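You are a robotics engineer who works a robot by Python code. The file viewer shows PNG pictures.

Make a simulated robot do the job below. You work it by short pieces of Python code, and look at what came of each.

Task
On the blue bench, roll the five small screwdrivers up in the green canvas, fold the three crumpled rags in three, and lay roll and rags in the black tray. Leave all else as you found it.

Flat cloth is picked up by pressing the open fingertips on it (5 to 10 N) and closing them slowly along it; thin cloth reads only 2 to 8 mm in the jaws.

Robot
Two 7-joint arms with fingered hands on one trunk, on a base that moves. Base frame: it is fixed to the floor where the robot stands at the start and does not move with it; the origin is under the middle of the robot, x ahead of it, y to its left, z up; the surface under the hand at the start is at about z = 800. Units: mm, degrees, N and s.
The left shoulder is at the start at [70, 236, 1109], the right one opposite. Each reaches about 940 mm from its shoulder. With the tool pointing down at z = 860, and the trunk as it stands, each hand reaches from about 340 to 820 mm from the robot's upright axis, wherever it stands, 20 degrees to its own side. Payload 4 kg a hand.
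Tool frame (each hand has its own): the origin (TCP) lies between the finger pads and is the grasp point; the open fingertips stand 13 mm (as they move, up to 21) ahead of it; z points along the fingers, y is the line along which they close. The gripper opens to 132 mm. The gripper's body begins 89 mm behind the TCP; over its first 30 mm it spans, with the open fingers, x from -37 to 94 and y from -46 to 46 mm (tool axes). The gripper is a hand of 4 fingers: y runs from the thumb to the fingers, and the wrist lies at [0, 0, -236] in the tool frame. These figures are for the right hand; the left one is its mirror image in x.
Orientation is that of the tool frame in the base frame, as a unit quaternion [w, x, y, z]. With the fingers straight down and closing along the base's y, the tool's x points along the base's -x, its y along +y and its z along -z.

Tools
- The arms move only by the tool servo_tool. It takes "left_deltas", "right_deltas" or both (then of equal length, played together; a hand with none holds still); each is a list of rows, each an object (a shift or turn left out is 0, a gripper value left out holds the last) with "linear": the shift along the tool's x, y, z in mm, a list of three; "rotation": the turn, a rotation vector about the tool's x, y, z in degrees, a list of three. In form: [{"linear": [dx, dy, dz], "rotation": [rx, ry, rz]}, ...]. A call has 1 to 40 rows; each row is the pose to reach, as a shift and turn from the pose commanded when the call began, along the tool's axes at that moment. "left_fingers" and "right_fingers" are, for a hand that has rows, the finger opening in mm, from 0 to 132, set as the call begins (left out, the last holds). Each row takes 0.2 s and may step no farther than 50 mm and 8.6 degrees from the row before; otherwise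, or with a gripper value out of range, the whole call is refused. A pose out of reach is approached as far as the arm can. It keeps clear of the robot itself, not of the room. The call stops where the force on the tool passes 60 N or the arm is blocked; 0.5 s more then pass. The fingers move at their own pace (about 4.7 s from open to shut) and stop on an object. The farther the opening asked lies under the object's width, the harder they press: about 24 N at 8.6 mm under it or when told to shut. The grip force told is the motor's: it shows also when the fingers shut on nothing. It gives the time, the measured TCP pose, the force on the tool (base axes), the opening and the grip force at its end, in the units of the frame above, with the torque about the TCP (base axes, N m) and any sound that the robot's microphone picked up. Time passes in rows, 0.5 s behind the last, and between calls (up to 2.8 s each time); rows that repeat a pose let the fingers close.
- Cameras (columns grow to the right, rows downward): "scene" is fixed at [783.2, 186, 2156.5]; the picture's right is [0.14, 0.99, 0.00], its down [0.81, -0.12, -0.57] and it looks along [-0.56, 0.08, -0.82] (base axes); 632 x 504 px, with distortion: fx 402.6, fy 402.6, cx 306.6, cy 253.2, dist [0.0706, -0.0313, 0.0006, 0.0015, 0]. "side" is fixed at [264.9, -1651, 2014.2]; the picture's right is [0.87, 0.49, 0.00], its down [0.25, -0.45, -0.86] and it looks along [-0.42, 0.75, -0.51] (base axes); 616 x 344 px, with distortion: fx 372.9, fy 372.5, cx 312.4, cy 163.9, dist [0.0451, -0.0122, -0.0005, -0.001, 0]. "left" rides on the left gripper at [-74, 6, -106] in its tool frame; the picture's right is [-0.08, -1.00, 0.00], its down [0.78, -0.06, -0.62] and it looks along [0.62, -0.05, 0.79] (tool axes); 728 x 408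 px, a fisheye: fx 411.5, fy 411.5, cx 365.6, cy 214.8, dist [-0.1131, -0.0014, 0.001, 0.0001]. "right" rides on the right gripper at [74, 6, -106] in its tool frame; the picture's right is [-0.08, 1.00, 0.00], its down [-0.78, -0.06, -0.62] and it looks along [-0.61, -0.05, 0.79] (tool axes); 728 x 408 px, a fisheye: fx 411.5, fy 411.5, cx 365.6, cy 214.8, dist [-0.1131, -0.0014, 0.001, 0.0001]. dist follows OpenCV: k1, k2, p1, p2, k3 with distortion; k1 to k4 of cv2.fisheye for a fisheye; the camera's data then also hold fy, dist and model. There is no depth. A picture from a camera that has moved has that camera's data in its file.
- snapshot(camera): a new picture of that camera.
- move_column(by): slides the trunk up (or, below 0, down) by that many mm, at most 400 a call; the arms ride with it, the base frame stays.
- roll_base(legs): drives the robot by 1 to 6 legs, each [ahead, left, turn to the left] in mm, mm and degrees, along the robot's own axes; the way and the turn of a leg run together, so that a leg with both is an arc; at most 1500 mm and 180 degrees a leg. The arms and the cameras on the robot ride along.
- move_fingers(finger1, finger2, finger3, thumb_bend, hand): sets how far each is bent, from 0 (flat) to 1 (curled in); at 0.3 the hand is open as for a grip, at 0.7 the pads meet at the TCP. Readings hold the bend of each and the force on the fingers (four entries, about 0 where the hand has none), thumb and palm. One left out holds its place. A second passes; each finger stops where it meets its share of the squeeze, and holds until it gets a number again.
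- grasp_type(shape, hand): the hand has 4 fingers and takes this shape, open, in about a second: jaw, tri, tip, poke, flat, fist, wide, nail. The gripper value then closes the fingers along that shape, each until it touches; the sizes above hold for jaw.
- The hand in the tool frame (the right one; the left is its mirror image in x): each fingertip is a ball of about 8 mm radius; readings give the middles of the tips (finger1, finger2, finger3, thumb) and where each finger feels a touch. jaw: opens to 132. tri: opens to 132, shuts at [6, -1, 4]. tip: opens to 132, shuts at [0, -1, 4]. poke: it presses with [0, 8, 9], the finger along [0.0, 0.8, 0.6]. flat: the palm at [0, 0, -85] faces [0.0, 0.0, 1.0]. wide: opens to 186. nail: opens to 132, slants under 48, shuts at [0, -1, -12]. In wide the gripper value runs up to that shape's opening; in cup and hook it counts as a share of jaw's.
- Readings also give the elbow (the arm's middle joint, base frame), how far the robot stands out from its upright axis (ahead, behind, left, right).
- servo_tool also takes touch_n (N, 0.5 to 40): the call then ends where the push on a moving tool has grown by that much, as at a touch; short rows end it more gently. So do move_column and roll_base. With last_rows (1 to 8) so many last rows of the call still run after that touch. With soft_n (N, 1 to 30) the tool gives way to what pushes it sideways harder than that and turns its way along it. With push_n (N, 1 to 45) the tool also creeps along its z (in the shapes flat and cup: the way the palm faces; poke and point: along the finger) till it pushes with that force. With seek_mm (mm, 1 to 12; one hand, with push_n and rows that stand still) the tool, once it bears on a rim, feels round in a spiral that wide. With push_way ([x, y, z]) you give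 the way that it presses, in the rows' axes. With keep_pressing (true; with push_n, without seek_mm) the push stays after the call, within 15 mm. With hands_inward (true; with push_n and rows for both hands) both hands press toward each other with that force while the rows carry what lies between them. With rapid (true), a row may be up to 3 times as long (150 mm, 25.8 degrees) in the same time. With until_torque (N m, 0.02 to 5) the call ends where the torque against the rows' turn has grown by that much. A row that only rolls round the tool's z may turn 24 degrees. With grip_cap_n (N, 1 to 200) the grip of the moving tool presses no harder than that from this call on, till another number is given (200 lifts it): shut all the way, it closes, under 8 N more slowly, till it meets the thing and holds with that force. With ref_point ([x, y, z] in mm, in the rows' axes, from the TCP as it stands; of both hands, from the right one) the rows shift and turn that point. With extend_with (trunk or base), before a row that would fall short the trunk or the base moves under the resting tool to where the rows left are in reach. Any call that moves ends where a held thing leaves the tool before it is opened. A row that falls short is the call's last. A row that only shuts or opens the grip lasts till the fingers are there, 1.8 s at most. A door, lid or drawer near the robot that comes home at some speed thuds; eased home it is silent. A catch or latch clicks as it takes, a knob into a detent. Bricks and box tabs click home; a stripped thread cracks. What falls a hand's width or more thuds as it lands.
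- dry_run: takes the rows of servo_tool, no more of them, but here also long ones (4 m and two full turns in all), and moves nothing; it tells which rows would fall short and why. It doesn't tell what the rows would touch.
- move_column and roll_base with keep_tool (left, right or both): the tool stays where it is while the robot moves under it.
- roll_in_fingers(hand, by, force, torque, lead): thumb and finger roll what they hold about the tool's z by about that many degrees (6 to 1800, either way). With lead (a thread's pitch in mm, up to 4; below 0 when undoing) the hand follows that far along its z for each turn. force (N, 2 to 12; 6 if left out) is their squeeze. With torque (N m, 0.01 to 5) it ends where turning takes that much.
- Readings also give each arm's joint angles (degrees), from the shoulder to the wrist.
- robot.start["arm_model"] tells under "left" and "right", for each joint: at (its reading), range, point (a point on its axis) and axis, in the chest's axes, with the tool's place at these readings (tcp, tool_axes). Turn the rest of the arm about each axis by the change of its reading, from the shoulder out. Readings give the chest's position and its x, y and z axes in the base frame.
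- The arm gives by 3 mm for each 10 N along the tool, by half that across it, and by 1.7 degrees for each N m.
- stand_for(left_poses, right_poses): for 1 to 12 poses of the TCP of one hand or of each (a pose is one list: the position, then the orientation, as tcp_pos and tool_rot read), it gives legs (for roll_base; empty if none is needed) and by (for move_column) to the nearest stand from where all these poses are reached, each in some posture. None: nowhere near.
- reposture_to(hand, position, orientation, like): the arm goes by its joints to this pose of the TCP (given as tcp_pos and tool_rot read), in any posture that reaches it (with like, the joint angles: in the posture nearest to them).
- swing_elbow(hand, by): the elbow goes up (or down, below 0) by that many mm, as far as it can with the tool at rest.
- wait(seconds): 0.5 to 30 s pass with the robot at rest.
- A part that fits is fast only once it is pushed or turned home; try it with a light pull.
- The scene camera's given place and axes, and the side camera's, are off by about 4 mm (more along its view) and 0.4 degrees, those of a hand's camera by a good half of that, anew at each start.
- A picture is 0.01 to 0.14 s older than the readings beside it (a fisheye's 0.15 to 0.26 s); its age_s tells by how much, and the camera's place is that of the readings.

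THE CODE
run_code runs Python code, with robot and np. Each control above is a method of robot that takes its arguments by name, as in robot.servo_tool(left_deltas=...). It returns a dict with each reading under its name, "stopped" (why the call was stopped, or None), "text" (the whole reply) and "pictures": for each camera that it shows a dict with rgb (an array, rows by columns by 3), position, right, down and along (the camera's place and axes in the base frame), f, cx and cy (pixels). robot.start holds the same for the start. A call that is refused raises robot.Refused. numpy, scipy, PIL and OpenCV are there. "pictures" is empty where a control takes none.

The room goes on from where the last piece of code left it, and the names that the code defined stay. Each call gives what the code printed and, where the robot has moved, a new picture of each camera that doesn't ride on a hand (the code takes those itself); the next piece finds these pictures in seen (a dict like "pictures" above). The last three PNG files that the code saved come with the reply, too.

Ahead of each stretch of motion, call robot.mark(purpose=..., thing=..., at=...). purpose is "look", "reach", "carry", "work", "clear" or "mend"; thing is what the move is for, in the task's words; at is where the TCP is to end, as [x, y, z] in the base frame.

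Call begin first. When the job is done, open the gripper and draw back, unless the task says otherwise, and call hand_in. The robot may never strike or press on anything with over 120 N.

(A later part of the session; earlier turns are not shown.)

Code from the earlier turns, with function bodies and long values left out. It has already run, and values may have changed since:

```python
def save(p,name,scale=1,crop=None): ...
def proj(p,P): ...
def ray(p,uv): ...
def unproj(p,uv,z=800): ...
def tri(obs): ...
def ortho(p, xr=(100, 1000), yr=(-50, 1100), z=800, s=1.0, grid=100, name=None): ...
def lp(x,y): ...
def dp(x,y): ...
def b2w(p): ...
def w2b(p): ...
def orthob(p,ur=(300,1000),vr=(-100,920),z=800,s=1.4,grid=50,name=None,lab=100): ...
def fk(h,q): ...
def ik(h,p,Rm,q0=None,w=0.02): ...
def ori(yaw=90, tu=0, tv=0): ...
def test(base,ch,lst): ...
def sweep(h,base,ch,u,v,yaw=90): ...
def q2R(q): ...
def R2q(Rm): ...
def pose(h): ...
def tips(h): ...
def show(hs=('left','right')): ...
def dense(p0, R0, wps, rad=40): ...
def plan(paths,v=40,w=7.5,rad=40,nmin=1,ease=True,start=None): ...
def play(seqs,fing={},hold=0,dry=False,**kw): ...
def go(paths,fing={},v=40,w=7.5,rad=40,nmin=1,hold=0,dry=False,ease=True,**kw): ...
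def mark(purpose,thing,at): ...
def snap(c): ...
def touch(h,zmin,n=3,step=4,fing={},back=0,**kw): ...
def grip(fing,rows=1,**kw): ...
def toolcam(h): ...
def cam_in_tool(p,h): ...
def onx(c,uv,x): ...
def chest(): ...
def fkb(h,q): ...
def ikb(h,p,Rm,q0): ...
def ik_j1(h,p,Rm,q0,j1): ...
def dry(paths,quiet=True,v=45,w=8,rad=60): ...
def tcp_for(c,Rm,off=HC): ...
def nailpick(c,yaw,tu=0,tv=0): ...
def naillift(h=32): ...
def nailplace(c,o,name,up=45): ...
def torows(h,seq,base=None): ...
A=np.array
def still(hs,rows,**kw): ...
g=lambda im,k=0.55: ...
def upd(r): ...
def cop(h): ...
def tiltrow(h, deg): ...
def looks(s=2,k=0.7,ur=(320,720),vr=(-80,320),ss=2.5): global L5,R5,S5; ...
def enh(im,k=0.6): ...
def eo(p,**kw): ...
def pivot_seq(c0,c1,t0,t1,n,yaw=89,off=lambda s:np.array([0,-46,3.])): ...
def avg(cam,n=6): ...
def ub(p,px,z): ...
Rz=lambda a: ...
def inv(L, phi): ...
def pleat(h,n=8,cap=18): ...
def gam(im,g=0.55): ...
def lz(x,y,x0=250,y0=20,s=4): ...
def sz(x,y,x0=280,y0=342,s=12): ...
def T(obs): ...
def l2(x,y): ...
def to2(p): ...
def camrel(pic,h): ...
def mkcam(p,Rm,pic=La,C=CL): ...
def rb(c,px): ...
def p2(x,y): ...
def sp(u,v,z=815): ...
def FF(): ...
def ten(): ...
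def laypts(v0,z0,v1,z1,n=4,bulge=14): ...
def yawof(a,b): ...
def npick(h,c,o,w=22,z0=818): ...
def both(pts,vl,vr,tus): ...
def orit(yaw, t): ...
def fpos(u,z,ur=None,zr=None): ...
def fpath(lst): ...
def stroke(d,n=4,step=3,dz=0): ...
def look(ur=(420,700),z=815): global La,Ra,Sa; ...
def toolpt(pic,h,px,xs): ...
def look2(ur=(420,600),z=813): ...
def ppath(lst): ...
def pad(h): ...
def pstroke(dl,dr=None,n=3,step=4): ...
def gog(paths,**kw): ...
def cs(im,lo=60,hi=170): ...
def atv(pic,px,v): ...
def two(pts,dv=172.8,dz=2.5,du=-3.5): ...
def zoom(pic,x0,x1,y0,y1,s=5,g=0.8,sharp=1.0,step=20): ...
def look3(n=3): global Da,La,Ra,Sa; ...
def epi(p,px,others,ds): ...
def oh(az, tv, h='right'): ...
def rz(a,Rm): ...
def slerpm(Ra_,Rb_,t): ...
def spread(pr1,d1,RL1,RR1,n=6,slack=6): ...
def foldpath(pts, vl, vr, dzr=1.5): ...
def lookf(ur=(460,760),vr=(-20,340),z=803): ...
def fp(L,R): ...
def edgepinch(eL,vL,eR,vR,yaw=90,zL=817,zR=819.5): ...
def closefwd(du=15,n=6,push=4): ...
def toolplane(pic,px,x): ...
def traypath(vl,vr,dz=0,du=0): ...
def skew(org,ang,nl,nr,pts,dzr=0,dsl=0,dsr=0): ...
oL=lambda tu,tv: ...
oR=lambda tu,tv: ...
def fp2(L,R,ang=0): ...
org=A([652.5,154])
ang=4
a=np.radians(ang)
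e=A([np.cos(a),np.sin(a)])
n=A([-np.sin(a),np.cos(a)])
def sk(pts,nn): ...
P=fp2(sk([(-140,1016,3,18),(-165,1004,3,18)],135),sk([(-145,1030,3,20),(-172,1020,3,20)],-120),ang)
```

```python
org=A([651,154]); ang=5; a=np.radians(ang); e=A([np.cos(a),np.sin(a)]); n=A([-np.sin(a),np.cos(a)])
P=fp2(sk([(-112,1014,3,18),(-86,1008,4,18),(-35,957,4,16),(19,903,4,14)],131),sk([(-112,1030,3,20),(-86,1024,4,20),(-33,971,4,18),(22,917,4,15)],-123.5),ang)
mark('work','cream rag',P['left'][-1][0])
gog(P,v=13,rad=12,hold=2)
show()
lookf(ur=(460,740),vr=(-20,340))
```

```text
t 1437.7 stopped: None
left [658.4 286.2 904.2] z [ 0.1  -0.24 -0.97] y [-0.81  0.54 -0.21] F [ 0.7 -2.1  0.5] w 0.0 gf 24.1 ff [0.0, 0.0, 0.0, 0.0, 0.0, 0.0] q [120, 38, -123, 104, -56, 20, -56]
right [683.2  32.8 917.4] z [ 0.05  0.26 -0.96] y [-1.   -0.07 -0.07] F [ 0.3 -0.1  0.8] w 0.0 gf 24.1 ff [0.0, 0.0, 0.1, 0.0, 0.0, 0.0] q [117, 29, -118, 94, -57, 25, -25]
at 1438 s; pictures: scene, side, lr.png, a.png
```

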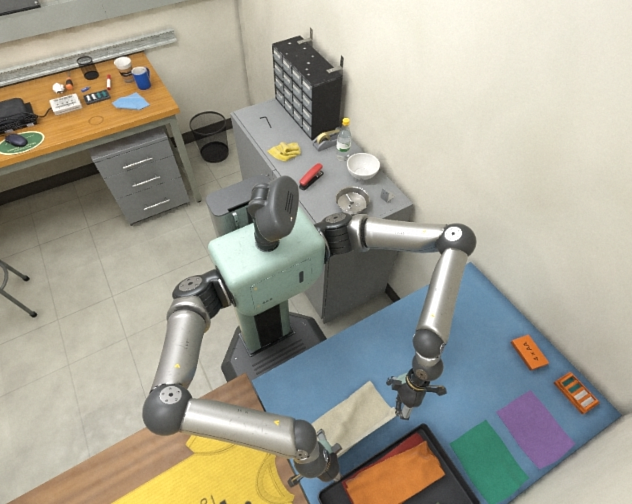

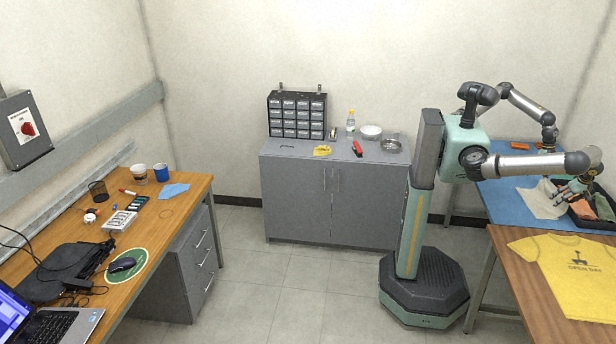

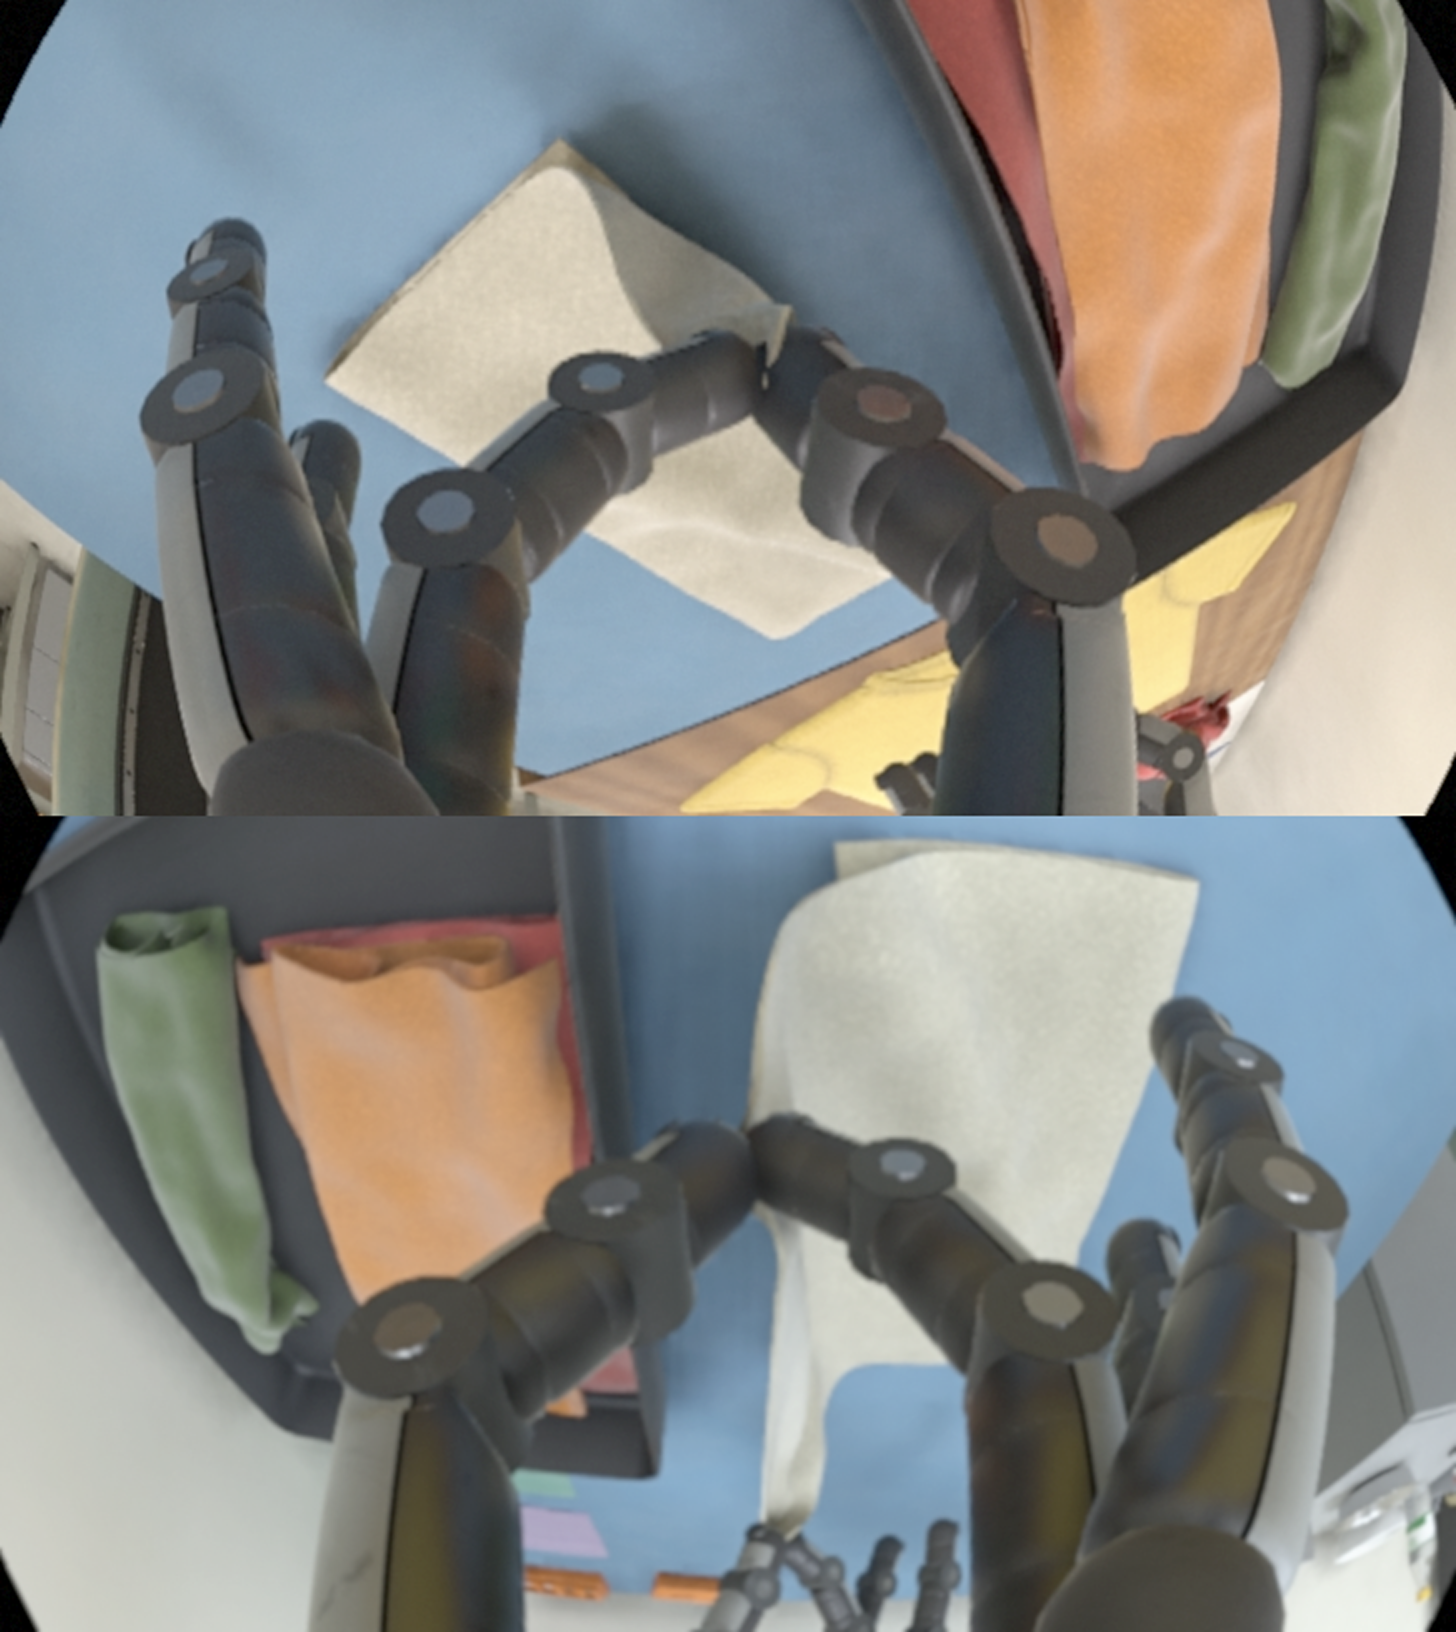

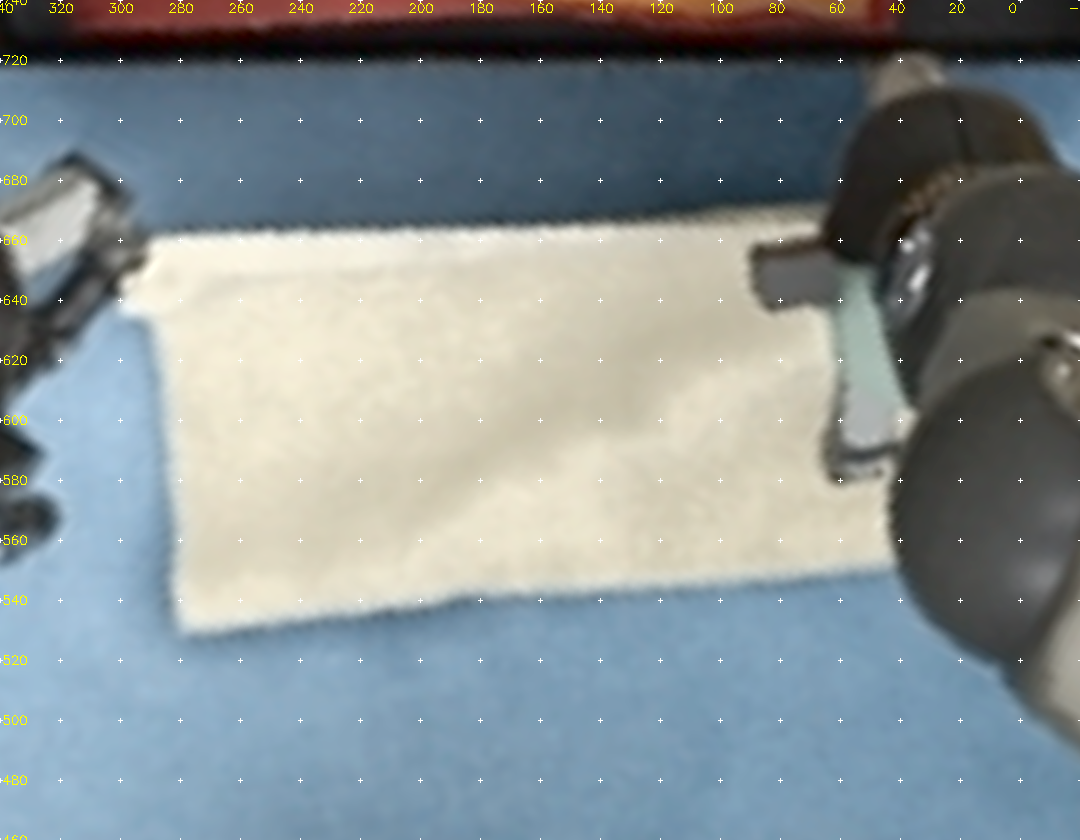

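```python
P=fp2(sk([(0,895,4,13),(-38,862,3,10),(-74,828,2,6)],131),sk([(0,905,4,14),(-45,867,3,10),(-87,830,2,6)],-123.5),ang)
mark('work','cream rag',P['left'][-1][0])
gog(P,v=10,rad=12,hold=2)
show()
lookf(ur=(460,740),vr=(-20,340))
```

```text
t 1441.4 stopped: None
left [566.4 278.2 828.5] z [ 0.05 -0.1  -0.99] y [-0.82  0.57 -0.09] F [ 1.3 -2.8  1.7] w 0.0 gf 24.4 ff [0.1, 0.0, 0.1, 0.1, 0.0, 0.1] q [116, 35, -125, 119, -57, 7, -44]
right [575.9  23.3 830.4] z [ 0.02  0.11 -0.99] y [-1.   -0.08 -0.03] F [0.5 0.9 0.8] w 0.0 gf 23.8 ff [0.0, 0.0, 0.0, 0.0, 0.0, 0.0] q [113, 30, -121, 114, -58, 10, -12]
at 1443 s; pictures: scene, side, lr.png, a.png
```

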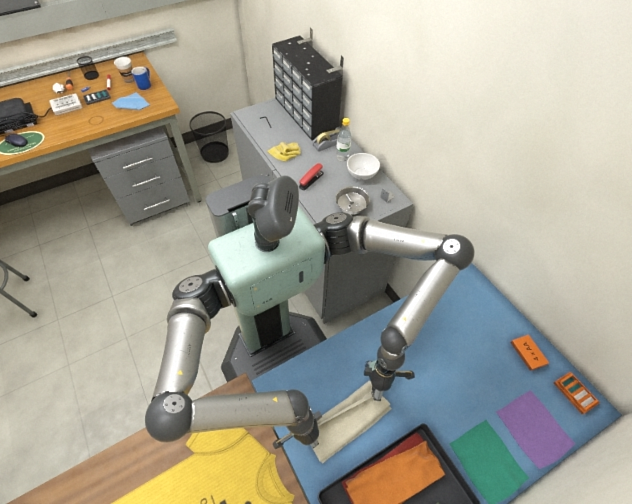

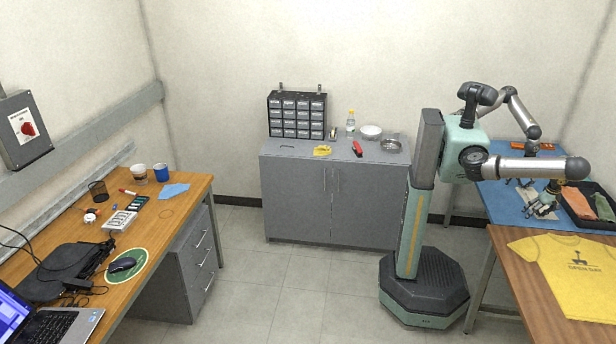

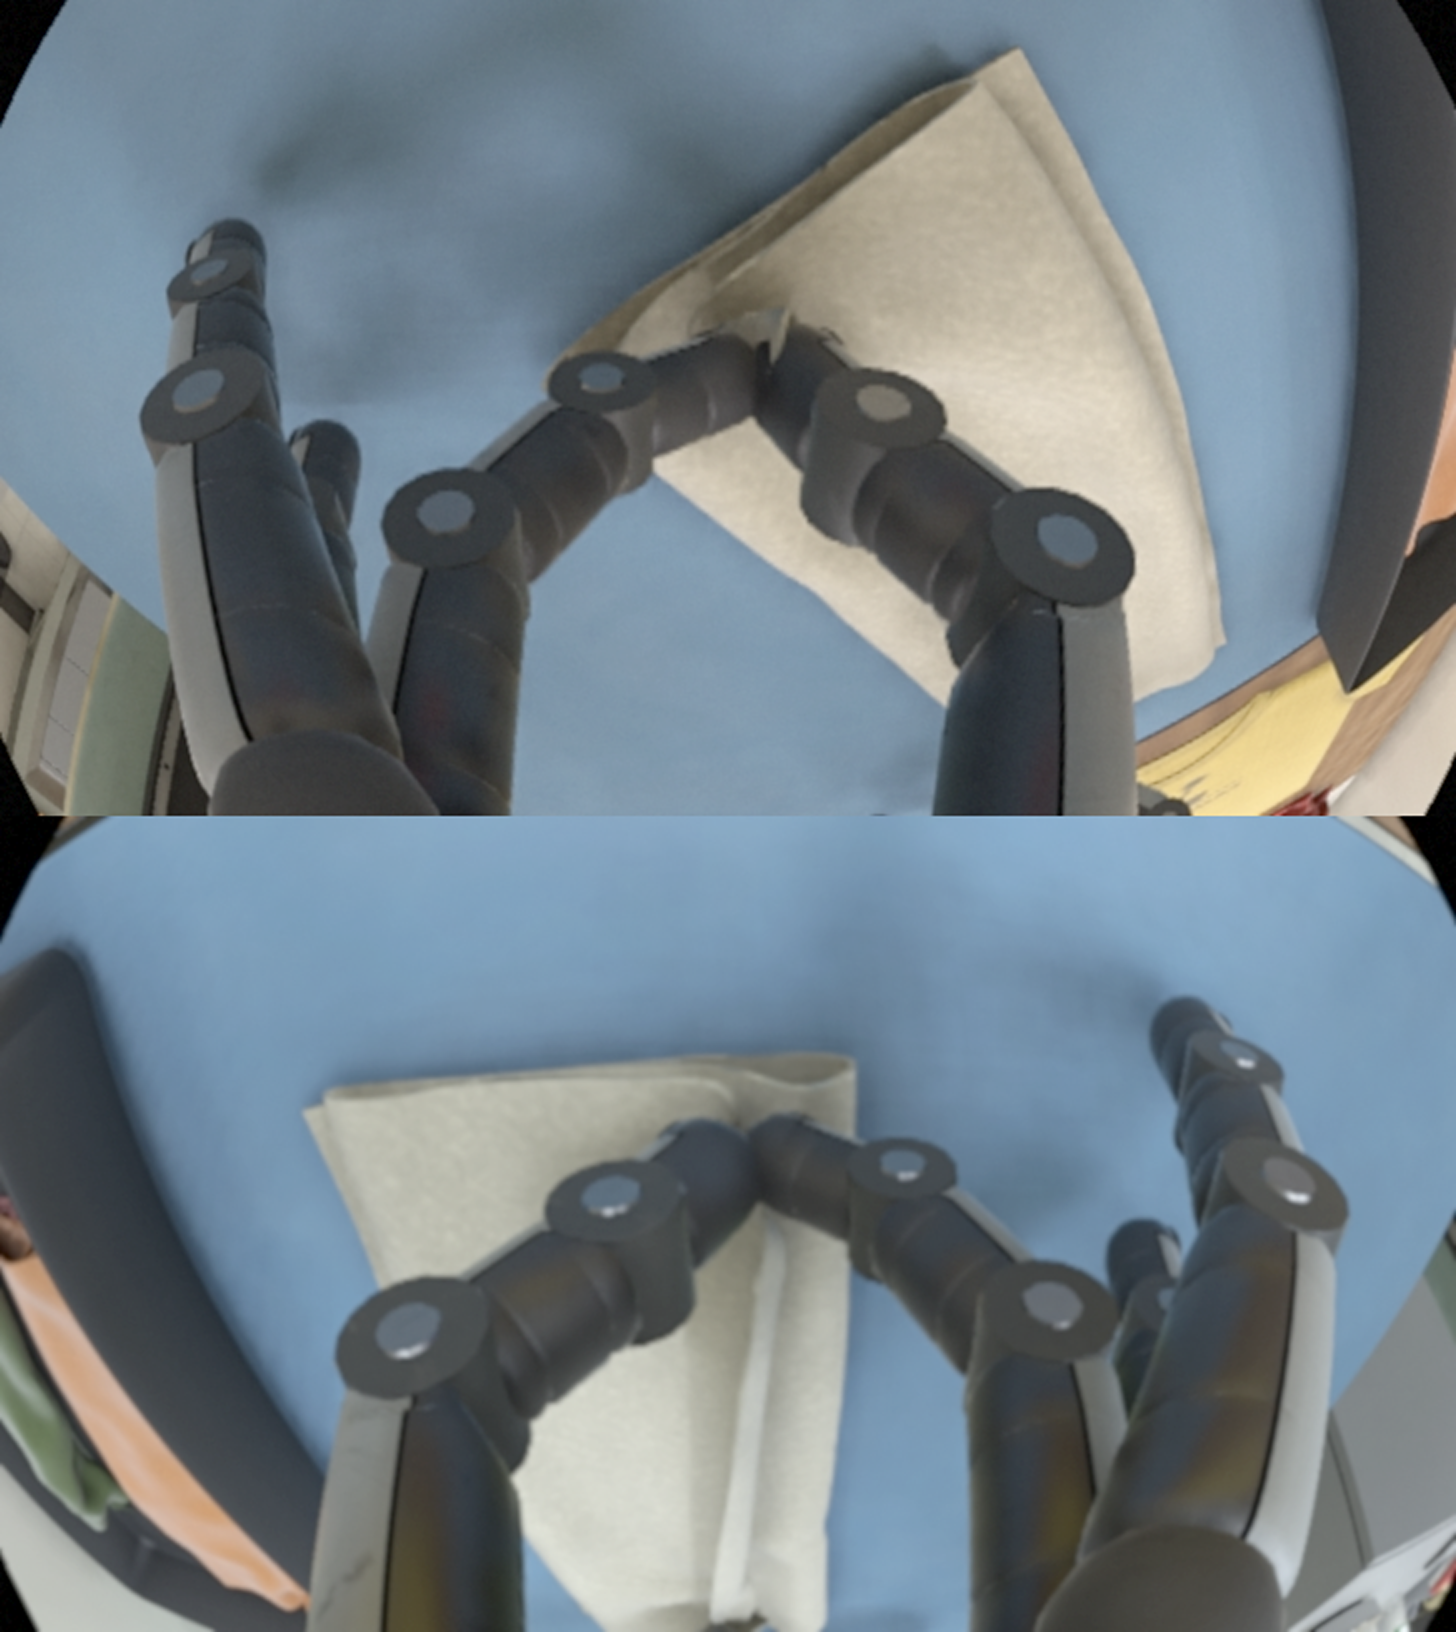

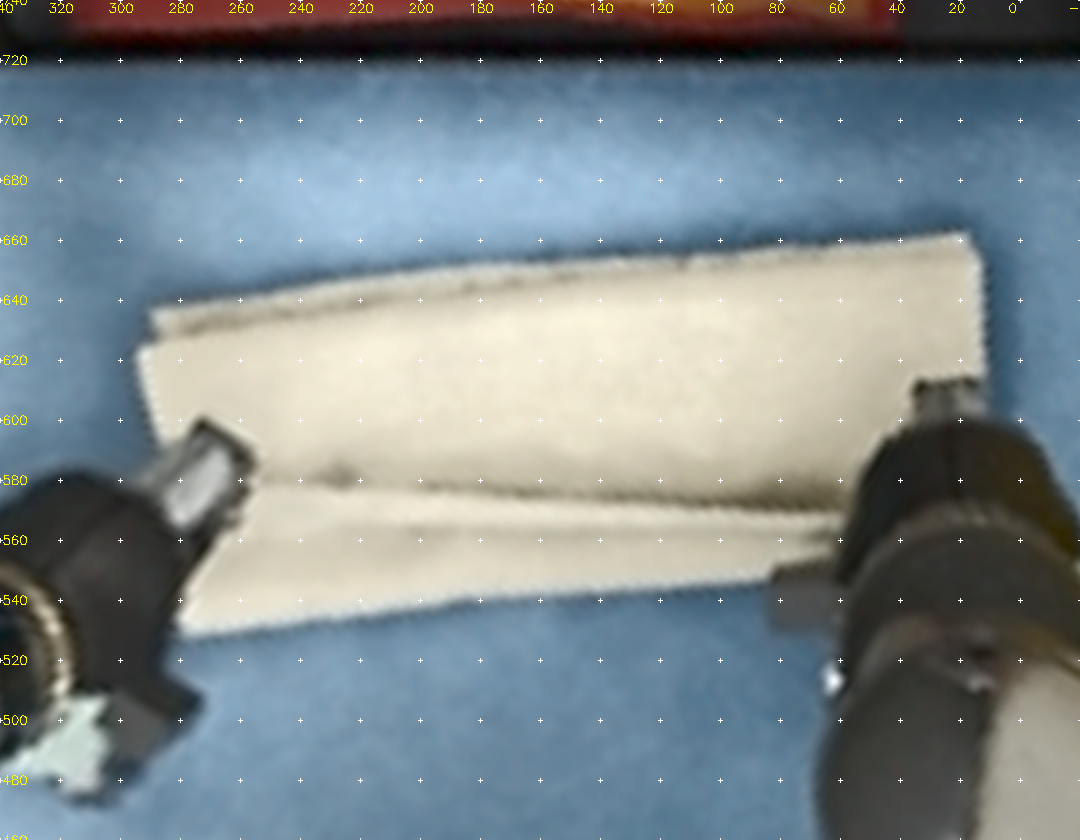

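```python
P=fp2(sk([(-89,827,2,6)],128),sk([(-96,828,2,6)],-123),ang)
gog(P,v=5)
mark('clear','cream rag',(548,252,872))
grip({'left':30,'right':30},rows=2)
pl,Rl=pose('left');pr,Rr=pose('right')
oQ=rz(5,ori(90,2,0))
gog({'left':[(pl+A([-5,1,24]),Rl),((548,252,874),oQ)],'right':[(pr+A([-5,-1,24]),Rr),((565,44,876),oQ)]},fing={'left':34,'right':34},v=12,rad=10,hold=2)
show()
lookf(ur=(460,740),vr=(-20,340))
```

```text
t 1448.2 stopped: None
left [547.8 252.8 873.8] z [ 0.04 -0.   -1.  ] y [-1.   -0.09 -0.04] F [ 0.1 -0.5  0.1] w 33.1 gf 0.0 ff [0.0, 0.0, 0.0, 0.1, 0.0, 0.0] q [118, 29, -117, 121, -66, 12, 4]
right [564.9  44.2 876. ] z [ 0.03  0.01 -1.  ] y [-1.   -0.09 -0.03] F [ 0.5 -0.4  0.4] w 33.1 gf 0.1 ff [0.0, 0.1, 0.0, 0.1, 0.0, 0.0] q [118, 23, -116, 115, -66, 15, -5]
at 1448 s; pictures: scene, side, lr.png, a.png
```

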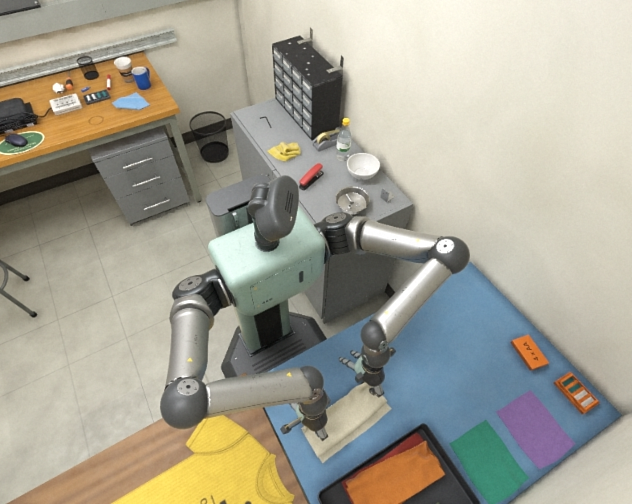

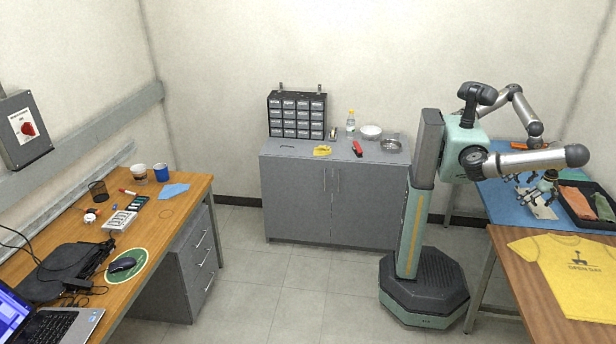

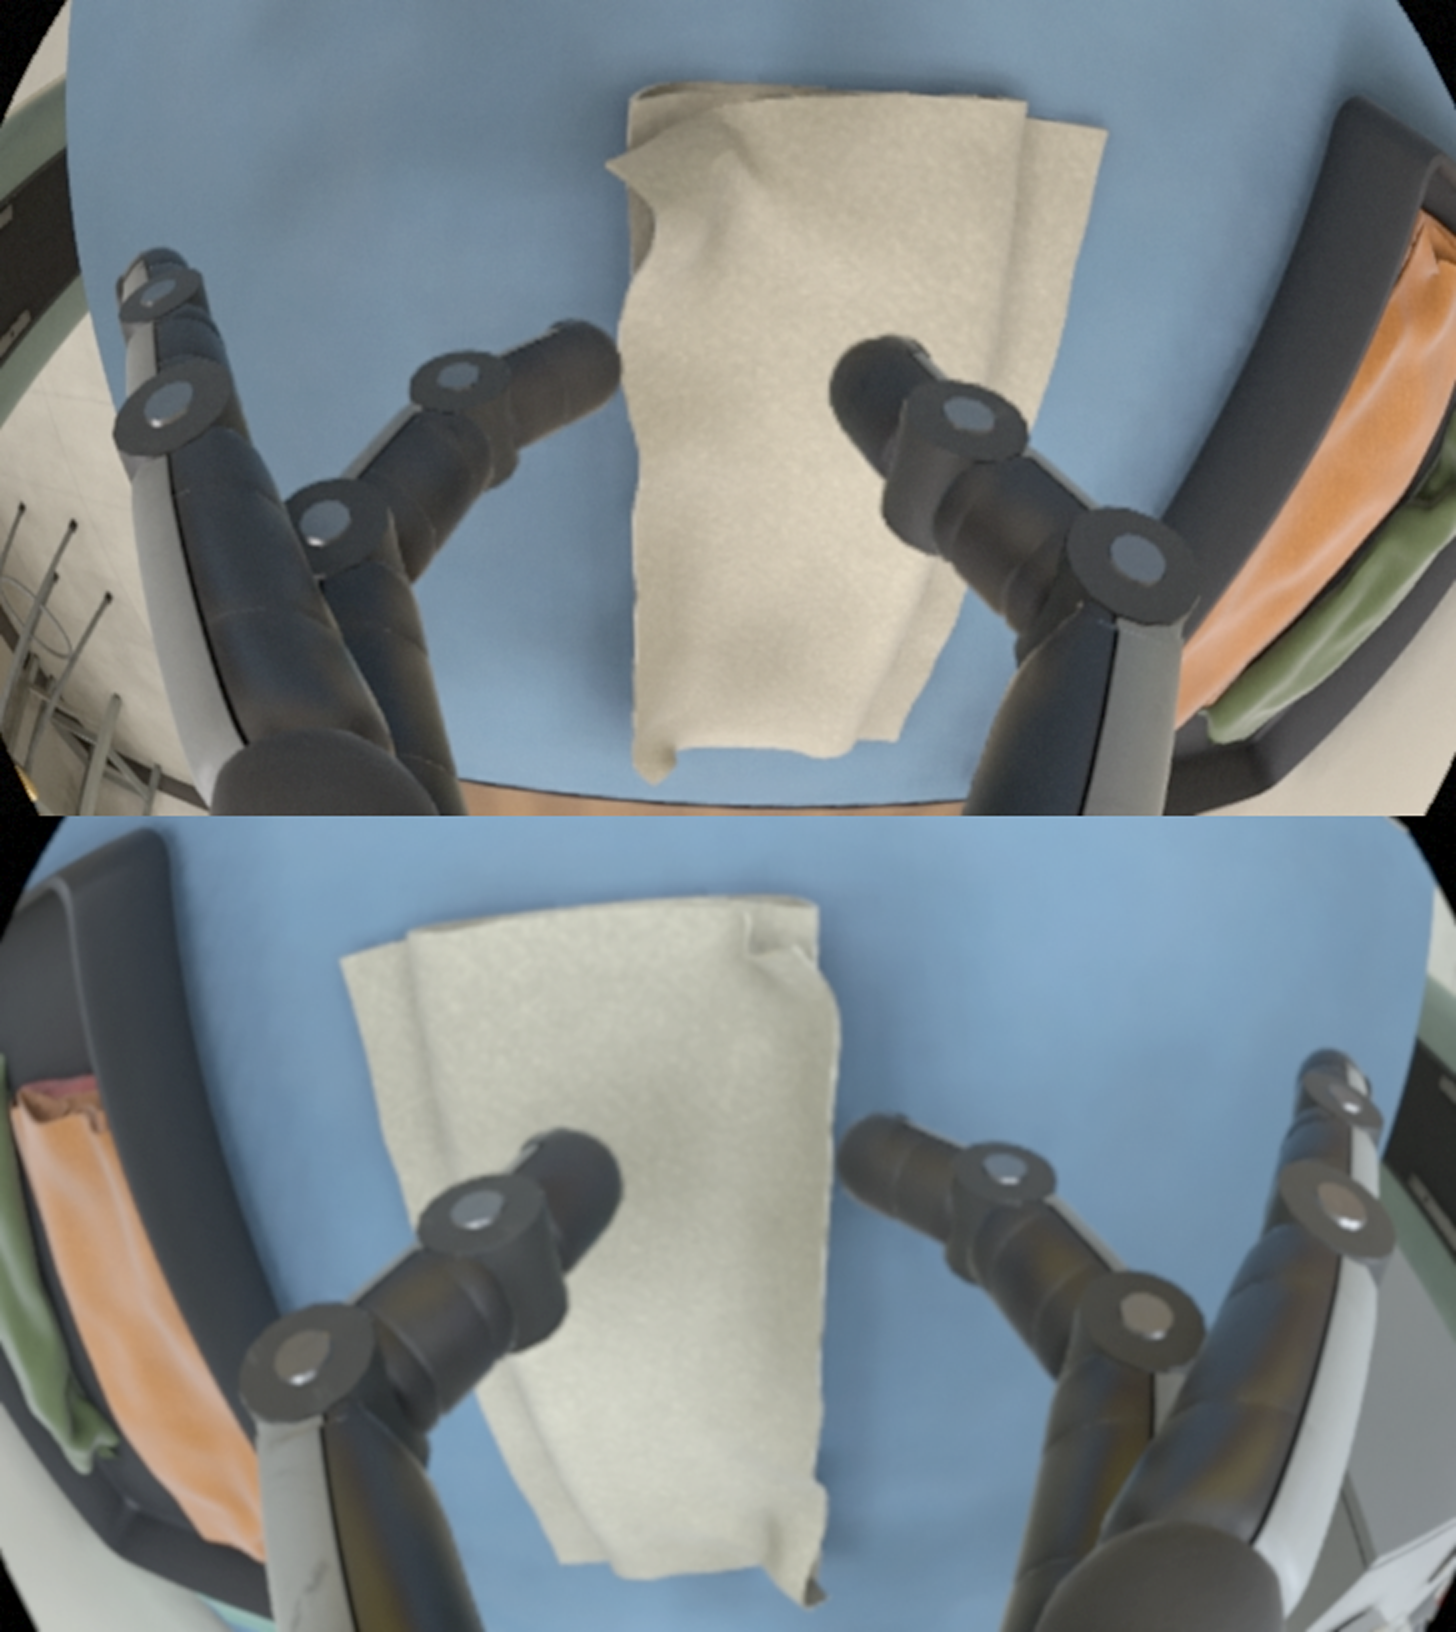

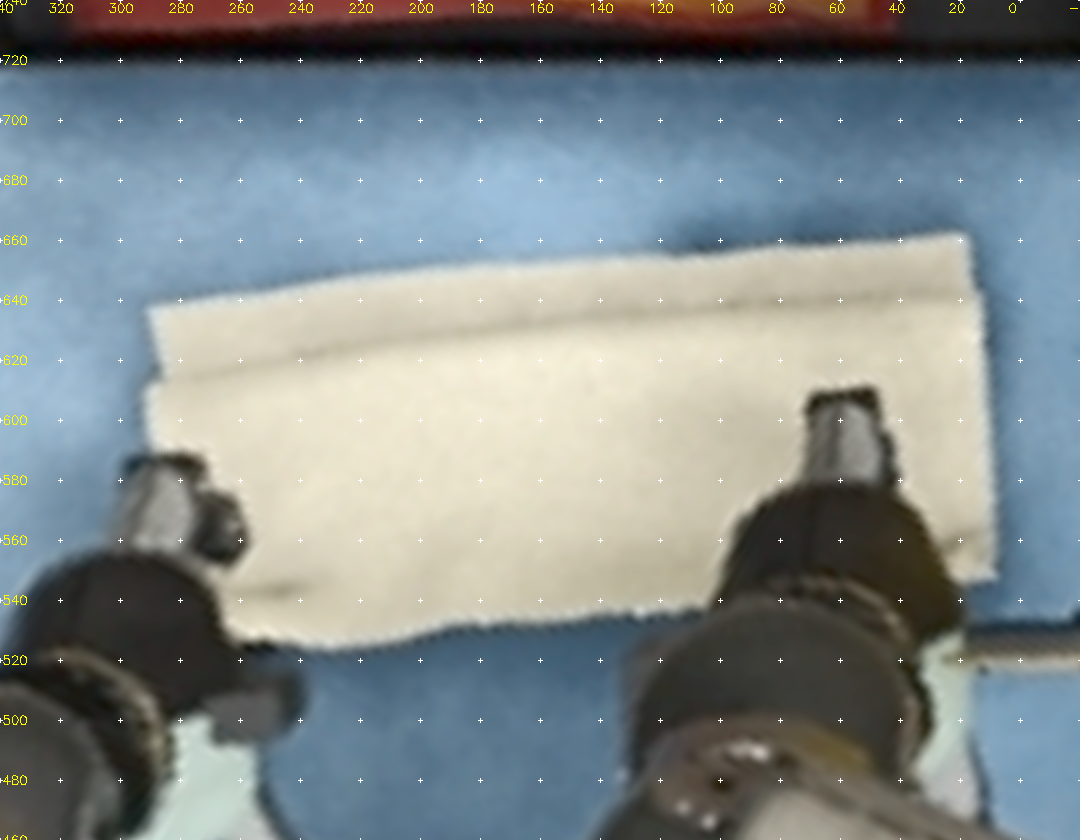

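```python
eL=A([526.,240]); eR=A([544.,48]); oQ=rz(5,ori(90,2,0))
mark('reach','cream rag',(*(eL+14*e),817))
gog({'left':[((*(eL+14*e),842),oQ),((*(eL+14*e),820),oQ)],'right':[((*(eR+14*e),844),oQ),((*(eR+14*e),822.5),oQ)]},fing={'left':34,'right':34},v=9)
still(['left','right'],5,push_n=5)
show()
closefwd()
pl,Rl=pose('left');pr,Rr=pose('right')
play({'left':[(pl+A([0,0,3.]),Rl)],'right':[(pr+A([0,0,3.]),Rr)]},{'left':0,'right':0},hold=3,grip_cap_n=24)
show()
look3(1)
```

```text
t 1451.8 stopped: None
left [540.2 240.7 814.6] z [ 0.04  0.   -1.  ] y [-1.   -0.08 -0.04] F [-0.5  0.7  7.5] w 35.0 gf 0.1 ff [0.0, 3.4, 0.1, 0.0, 0.0, 0.0] q [112, 25, -120, 120, -63, 5, 6]
right [558.2  48.6 818.1] z [ 0.04  0.   -1.  ] y [-1.   -0.09 -0.04] F [ 0.4 -1.9  4.4] w 33.8 gf 0.1 ff [0.0, 3.1, 0.0, 0.0, 0.0, 0.0] q [112, 20, -120, 114, -62, 8, -4]
t 1454.3 stopped: None
left [554.6 241.8 815.3] z [ 0.03  0.   -1.  ] y [-1.   -0.08 -0.03] F [-0.7 -1.9  1.9] w 1.9 gf 24.0 ff [0.1, 0.1, 0.0, 0.0, 0.1, 0.1] q [111, 25, -120, 117, -63, 6, 3]
right [573.   50.1 819.5] z [ 0.04  0.   -1.  ] y [-1.   -0.09 -0.04] F [-0.7 -0.2  2.3] w 0.0 gf 23.4 ff [0.0, 0.0, 0.0, 0.1, 0.0, 0.1] q [111, 20, -120, 111, -62, 9, -6]
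t 1455.6 stopped: None
left [554.6 242.2 817.5] z [ 0.03  0.   -1.  ] y [-1.   -0.08 -0.03] F [-0.1 -1.8 -0.4] w 1.9 gf 24.2 ff [0.1, 0.1, 0.0, 0.0, 0.0, 0.1] q [112, 25, -120, 117, -63, 6, 3]
right [573.7  50.3 822.4] z [ 0.04  0.   -1.  ] y [-1.   -0.09 -0.04] F [0.4 0.6 0.5] w 0.0 gf 24.0 ff [0.0, 0.1, 0.0, 0.0, 0.0, 0.1] q [112, 20, -120, 111, -62, 9, -6]
at 1456 s; pictures: scene, side, lr.png
```

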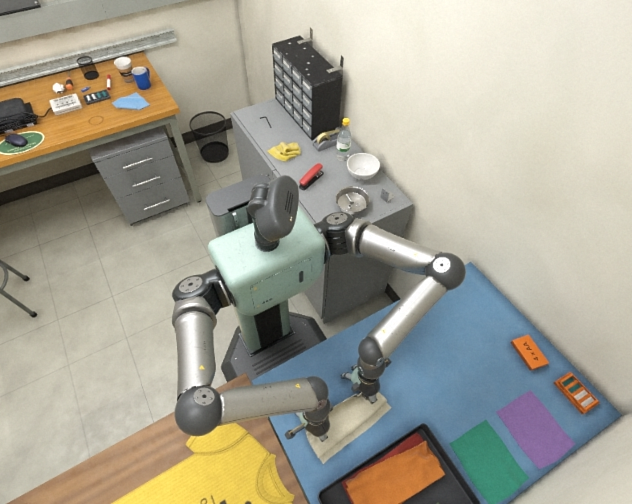

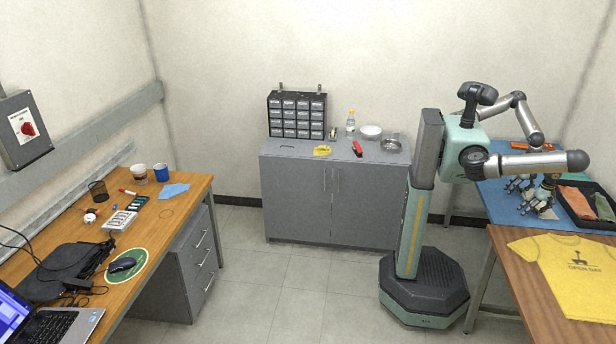

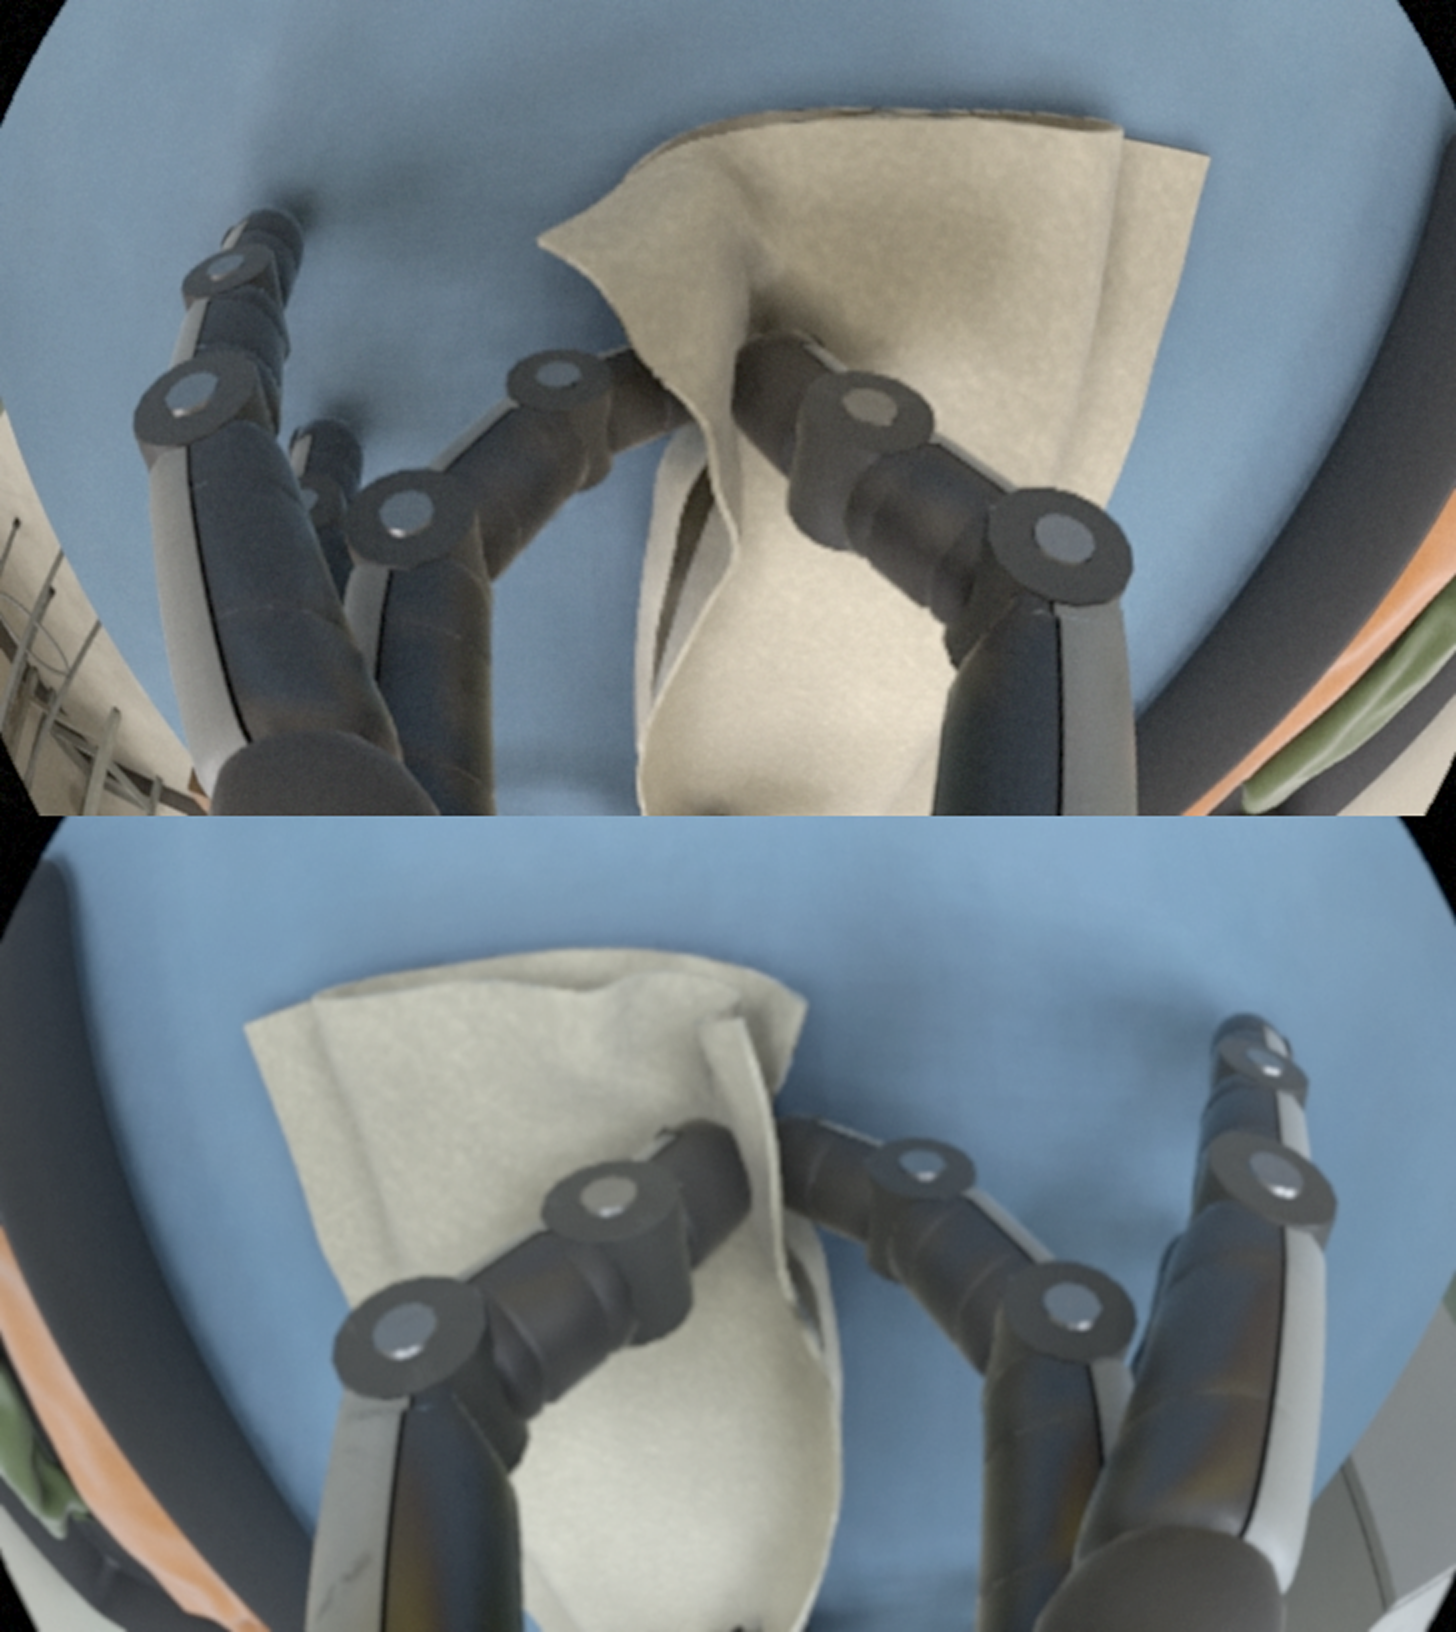

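```python
mark('carry','cream rag',(774,272,858))
P={'left':[((578,246,850),rz(4,ori(90,2,0))),((636,254,917),rz(2,ori(90,2,0))),((668,259,960),ori(90,2,0))],
   'right':[((594,53,854),rz(4,ori(90,2,0))),((642,60,920),rz(2,ori(90,2,0))),((666,65,962),ori(90,2,0))]}
gog(P,v=13,rad=15,hold=1)
show()
look3(1)
```

```text
t 1459.1 stopped: None
left [668.8 258.9 960.4] z [ 0.03 -0.   -1.  ] y [-1.   -0.   -0.03] F [-0.1 -1.7  0. ] w 1.9 gf 24.8 ff [0.0, 0.0, 0.0, 0.0, 0.0, 0.0] q [124, 21, -120, 92, -71, 29, -22]
right [665.3  65.9 962.5] z [ 0.04 -0.   -1.  ] y [-1.   -0.   -0.04] F [0.6 0.1 0.4] w 0.0 gf 24.1 ff [0.0, 0.0, 0.0, 0.1, 0.0, 0.0] q [123, 13, -117, 88, -72, 30, -17]
at 1460 s; pictures: scene, side, lr.png
```

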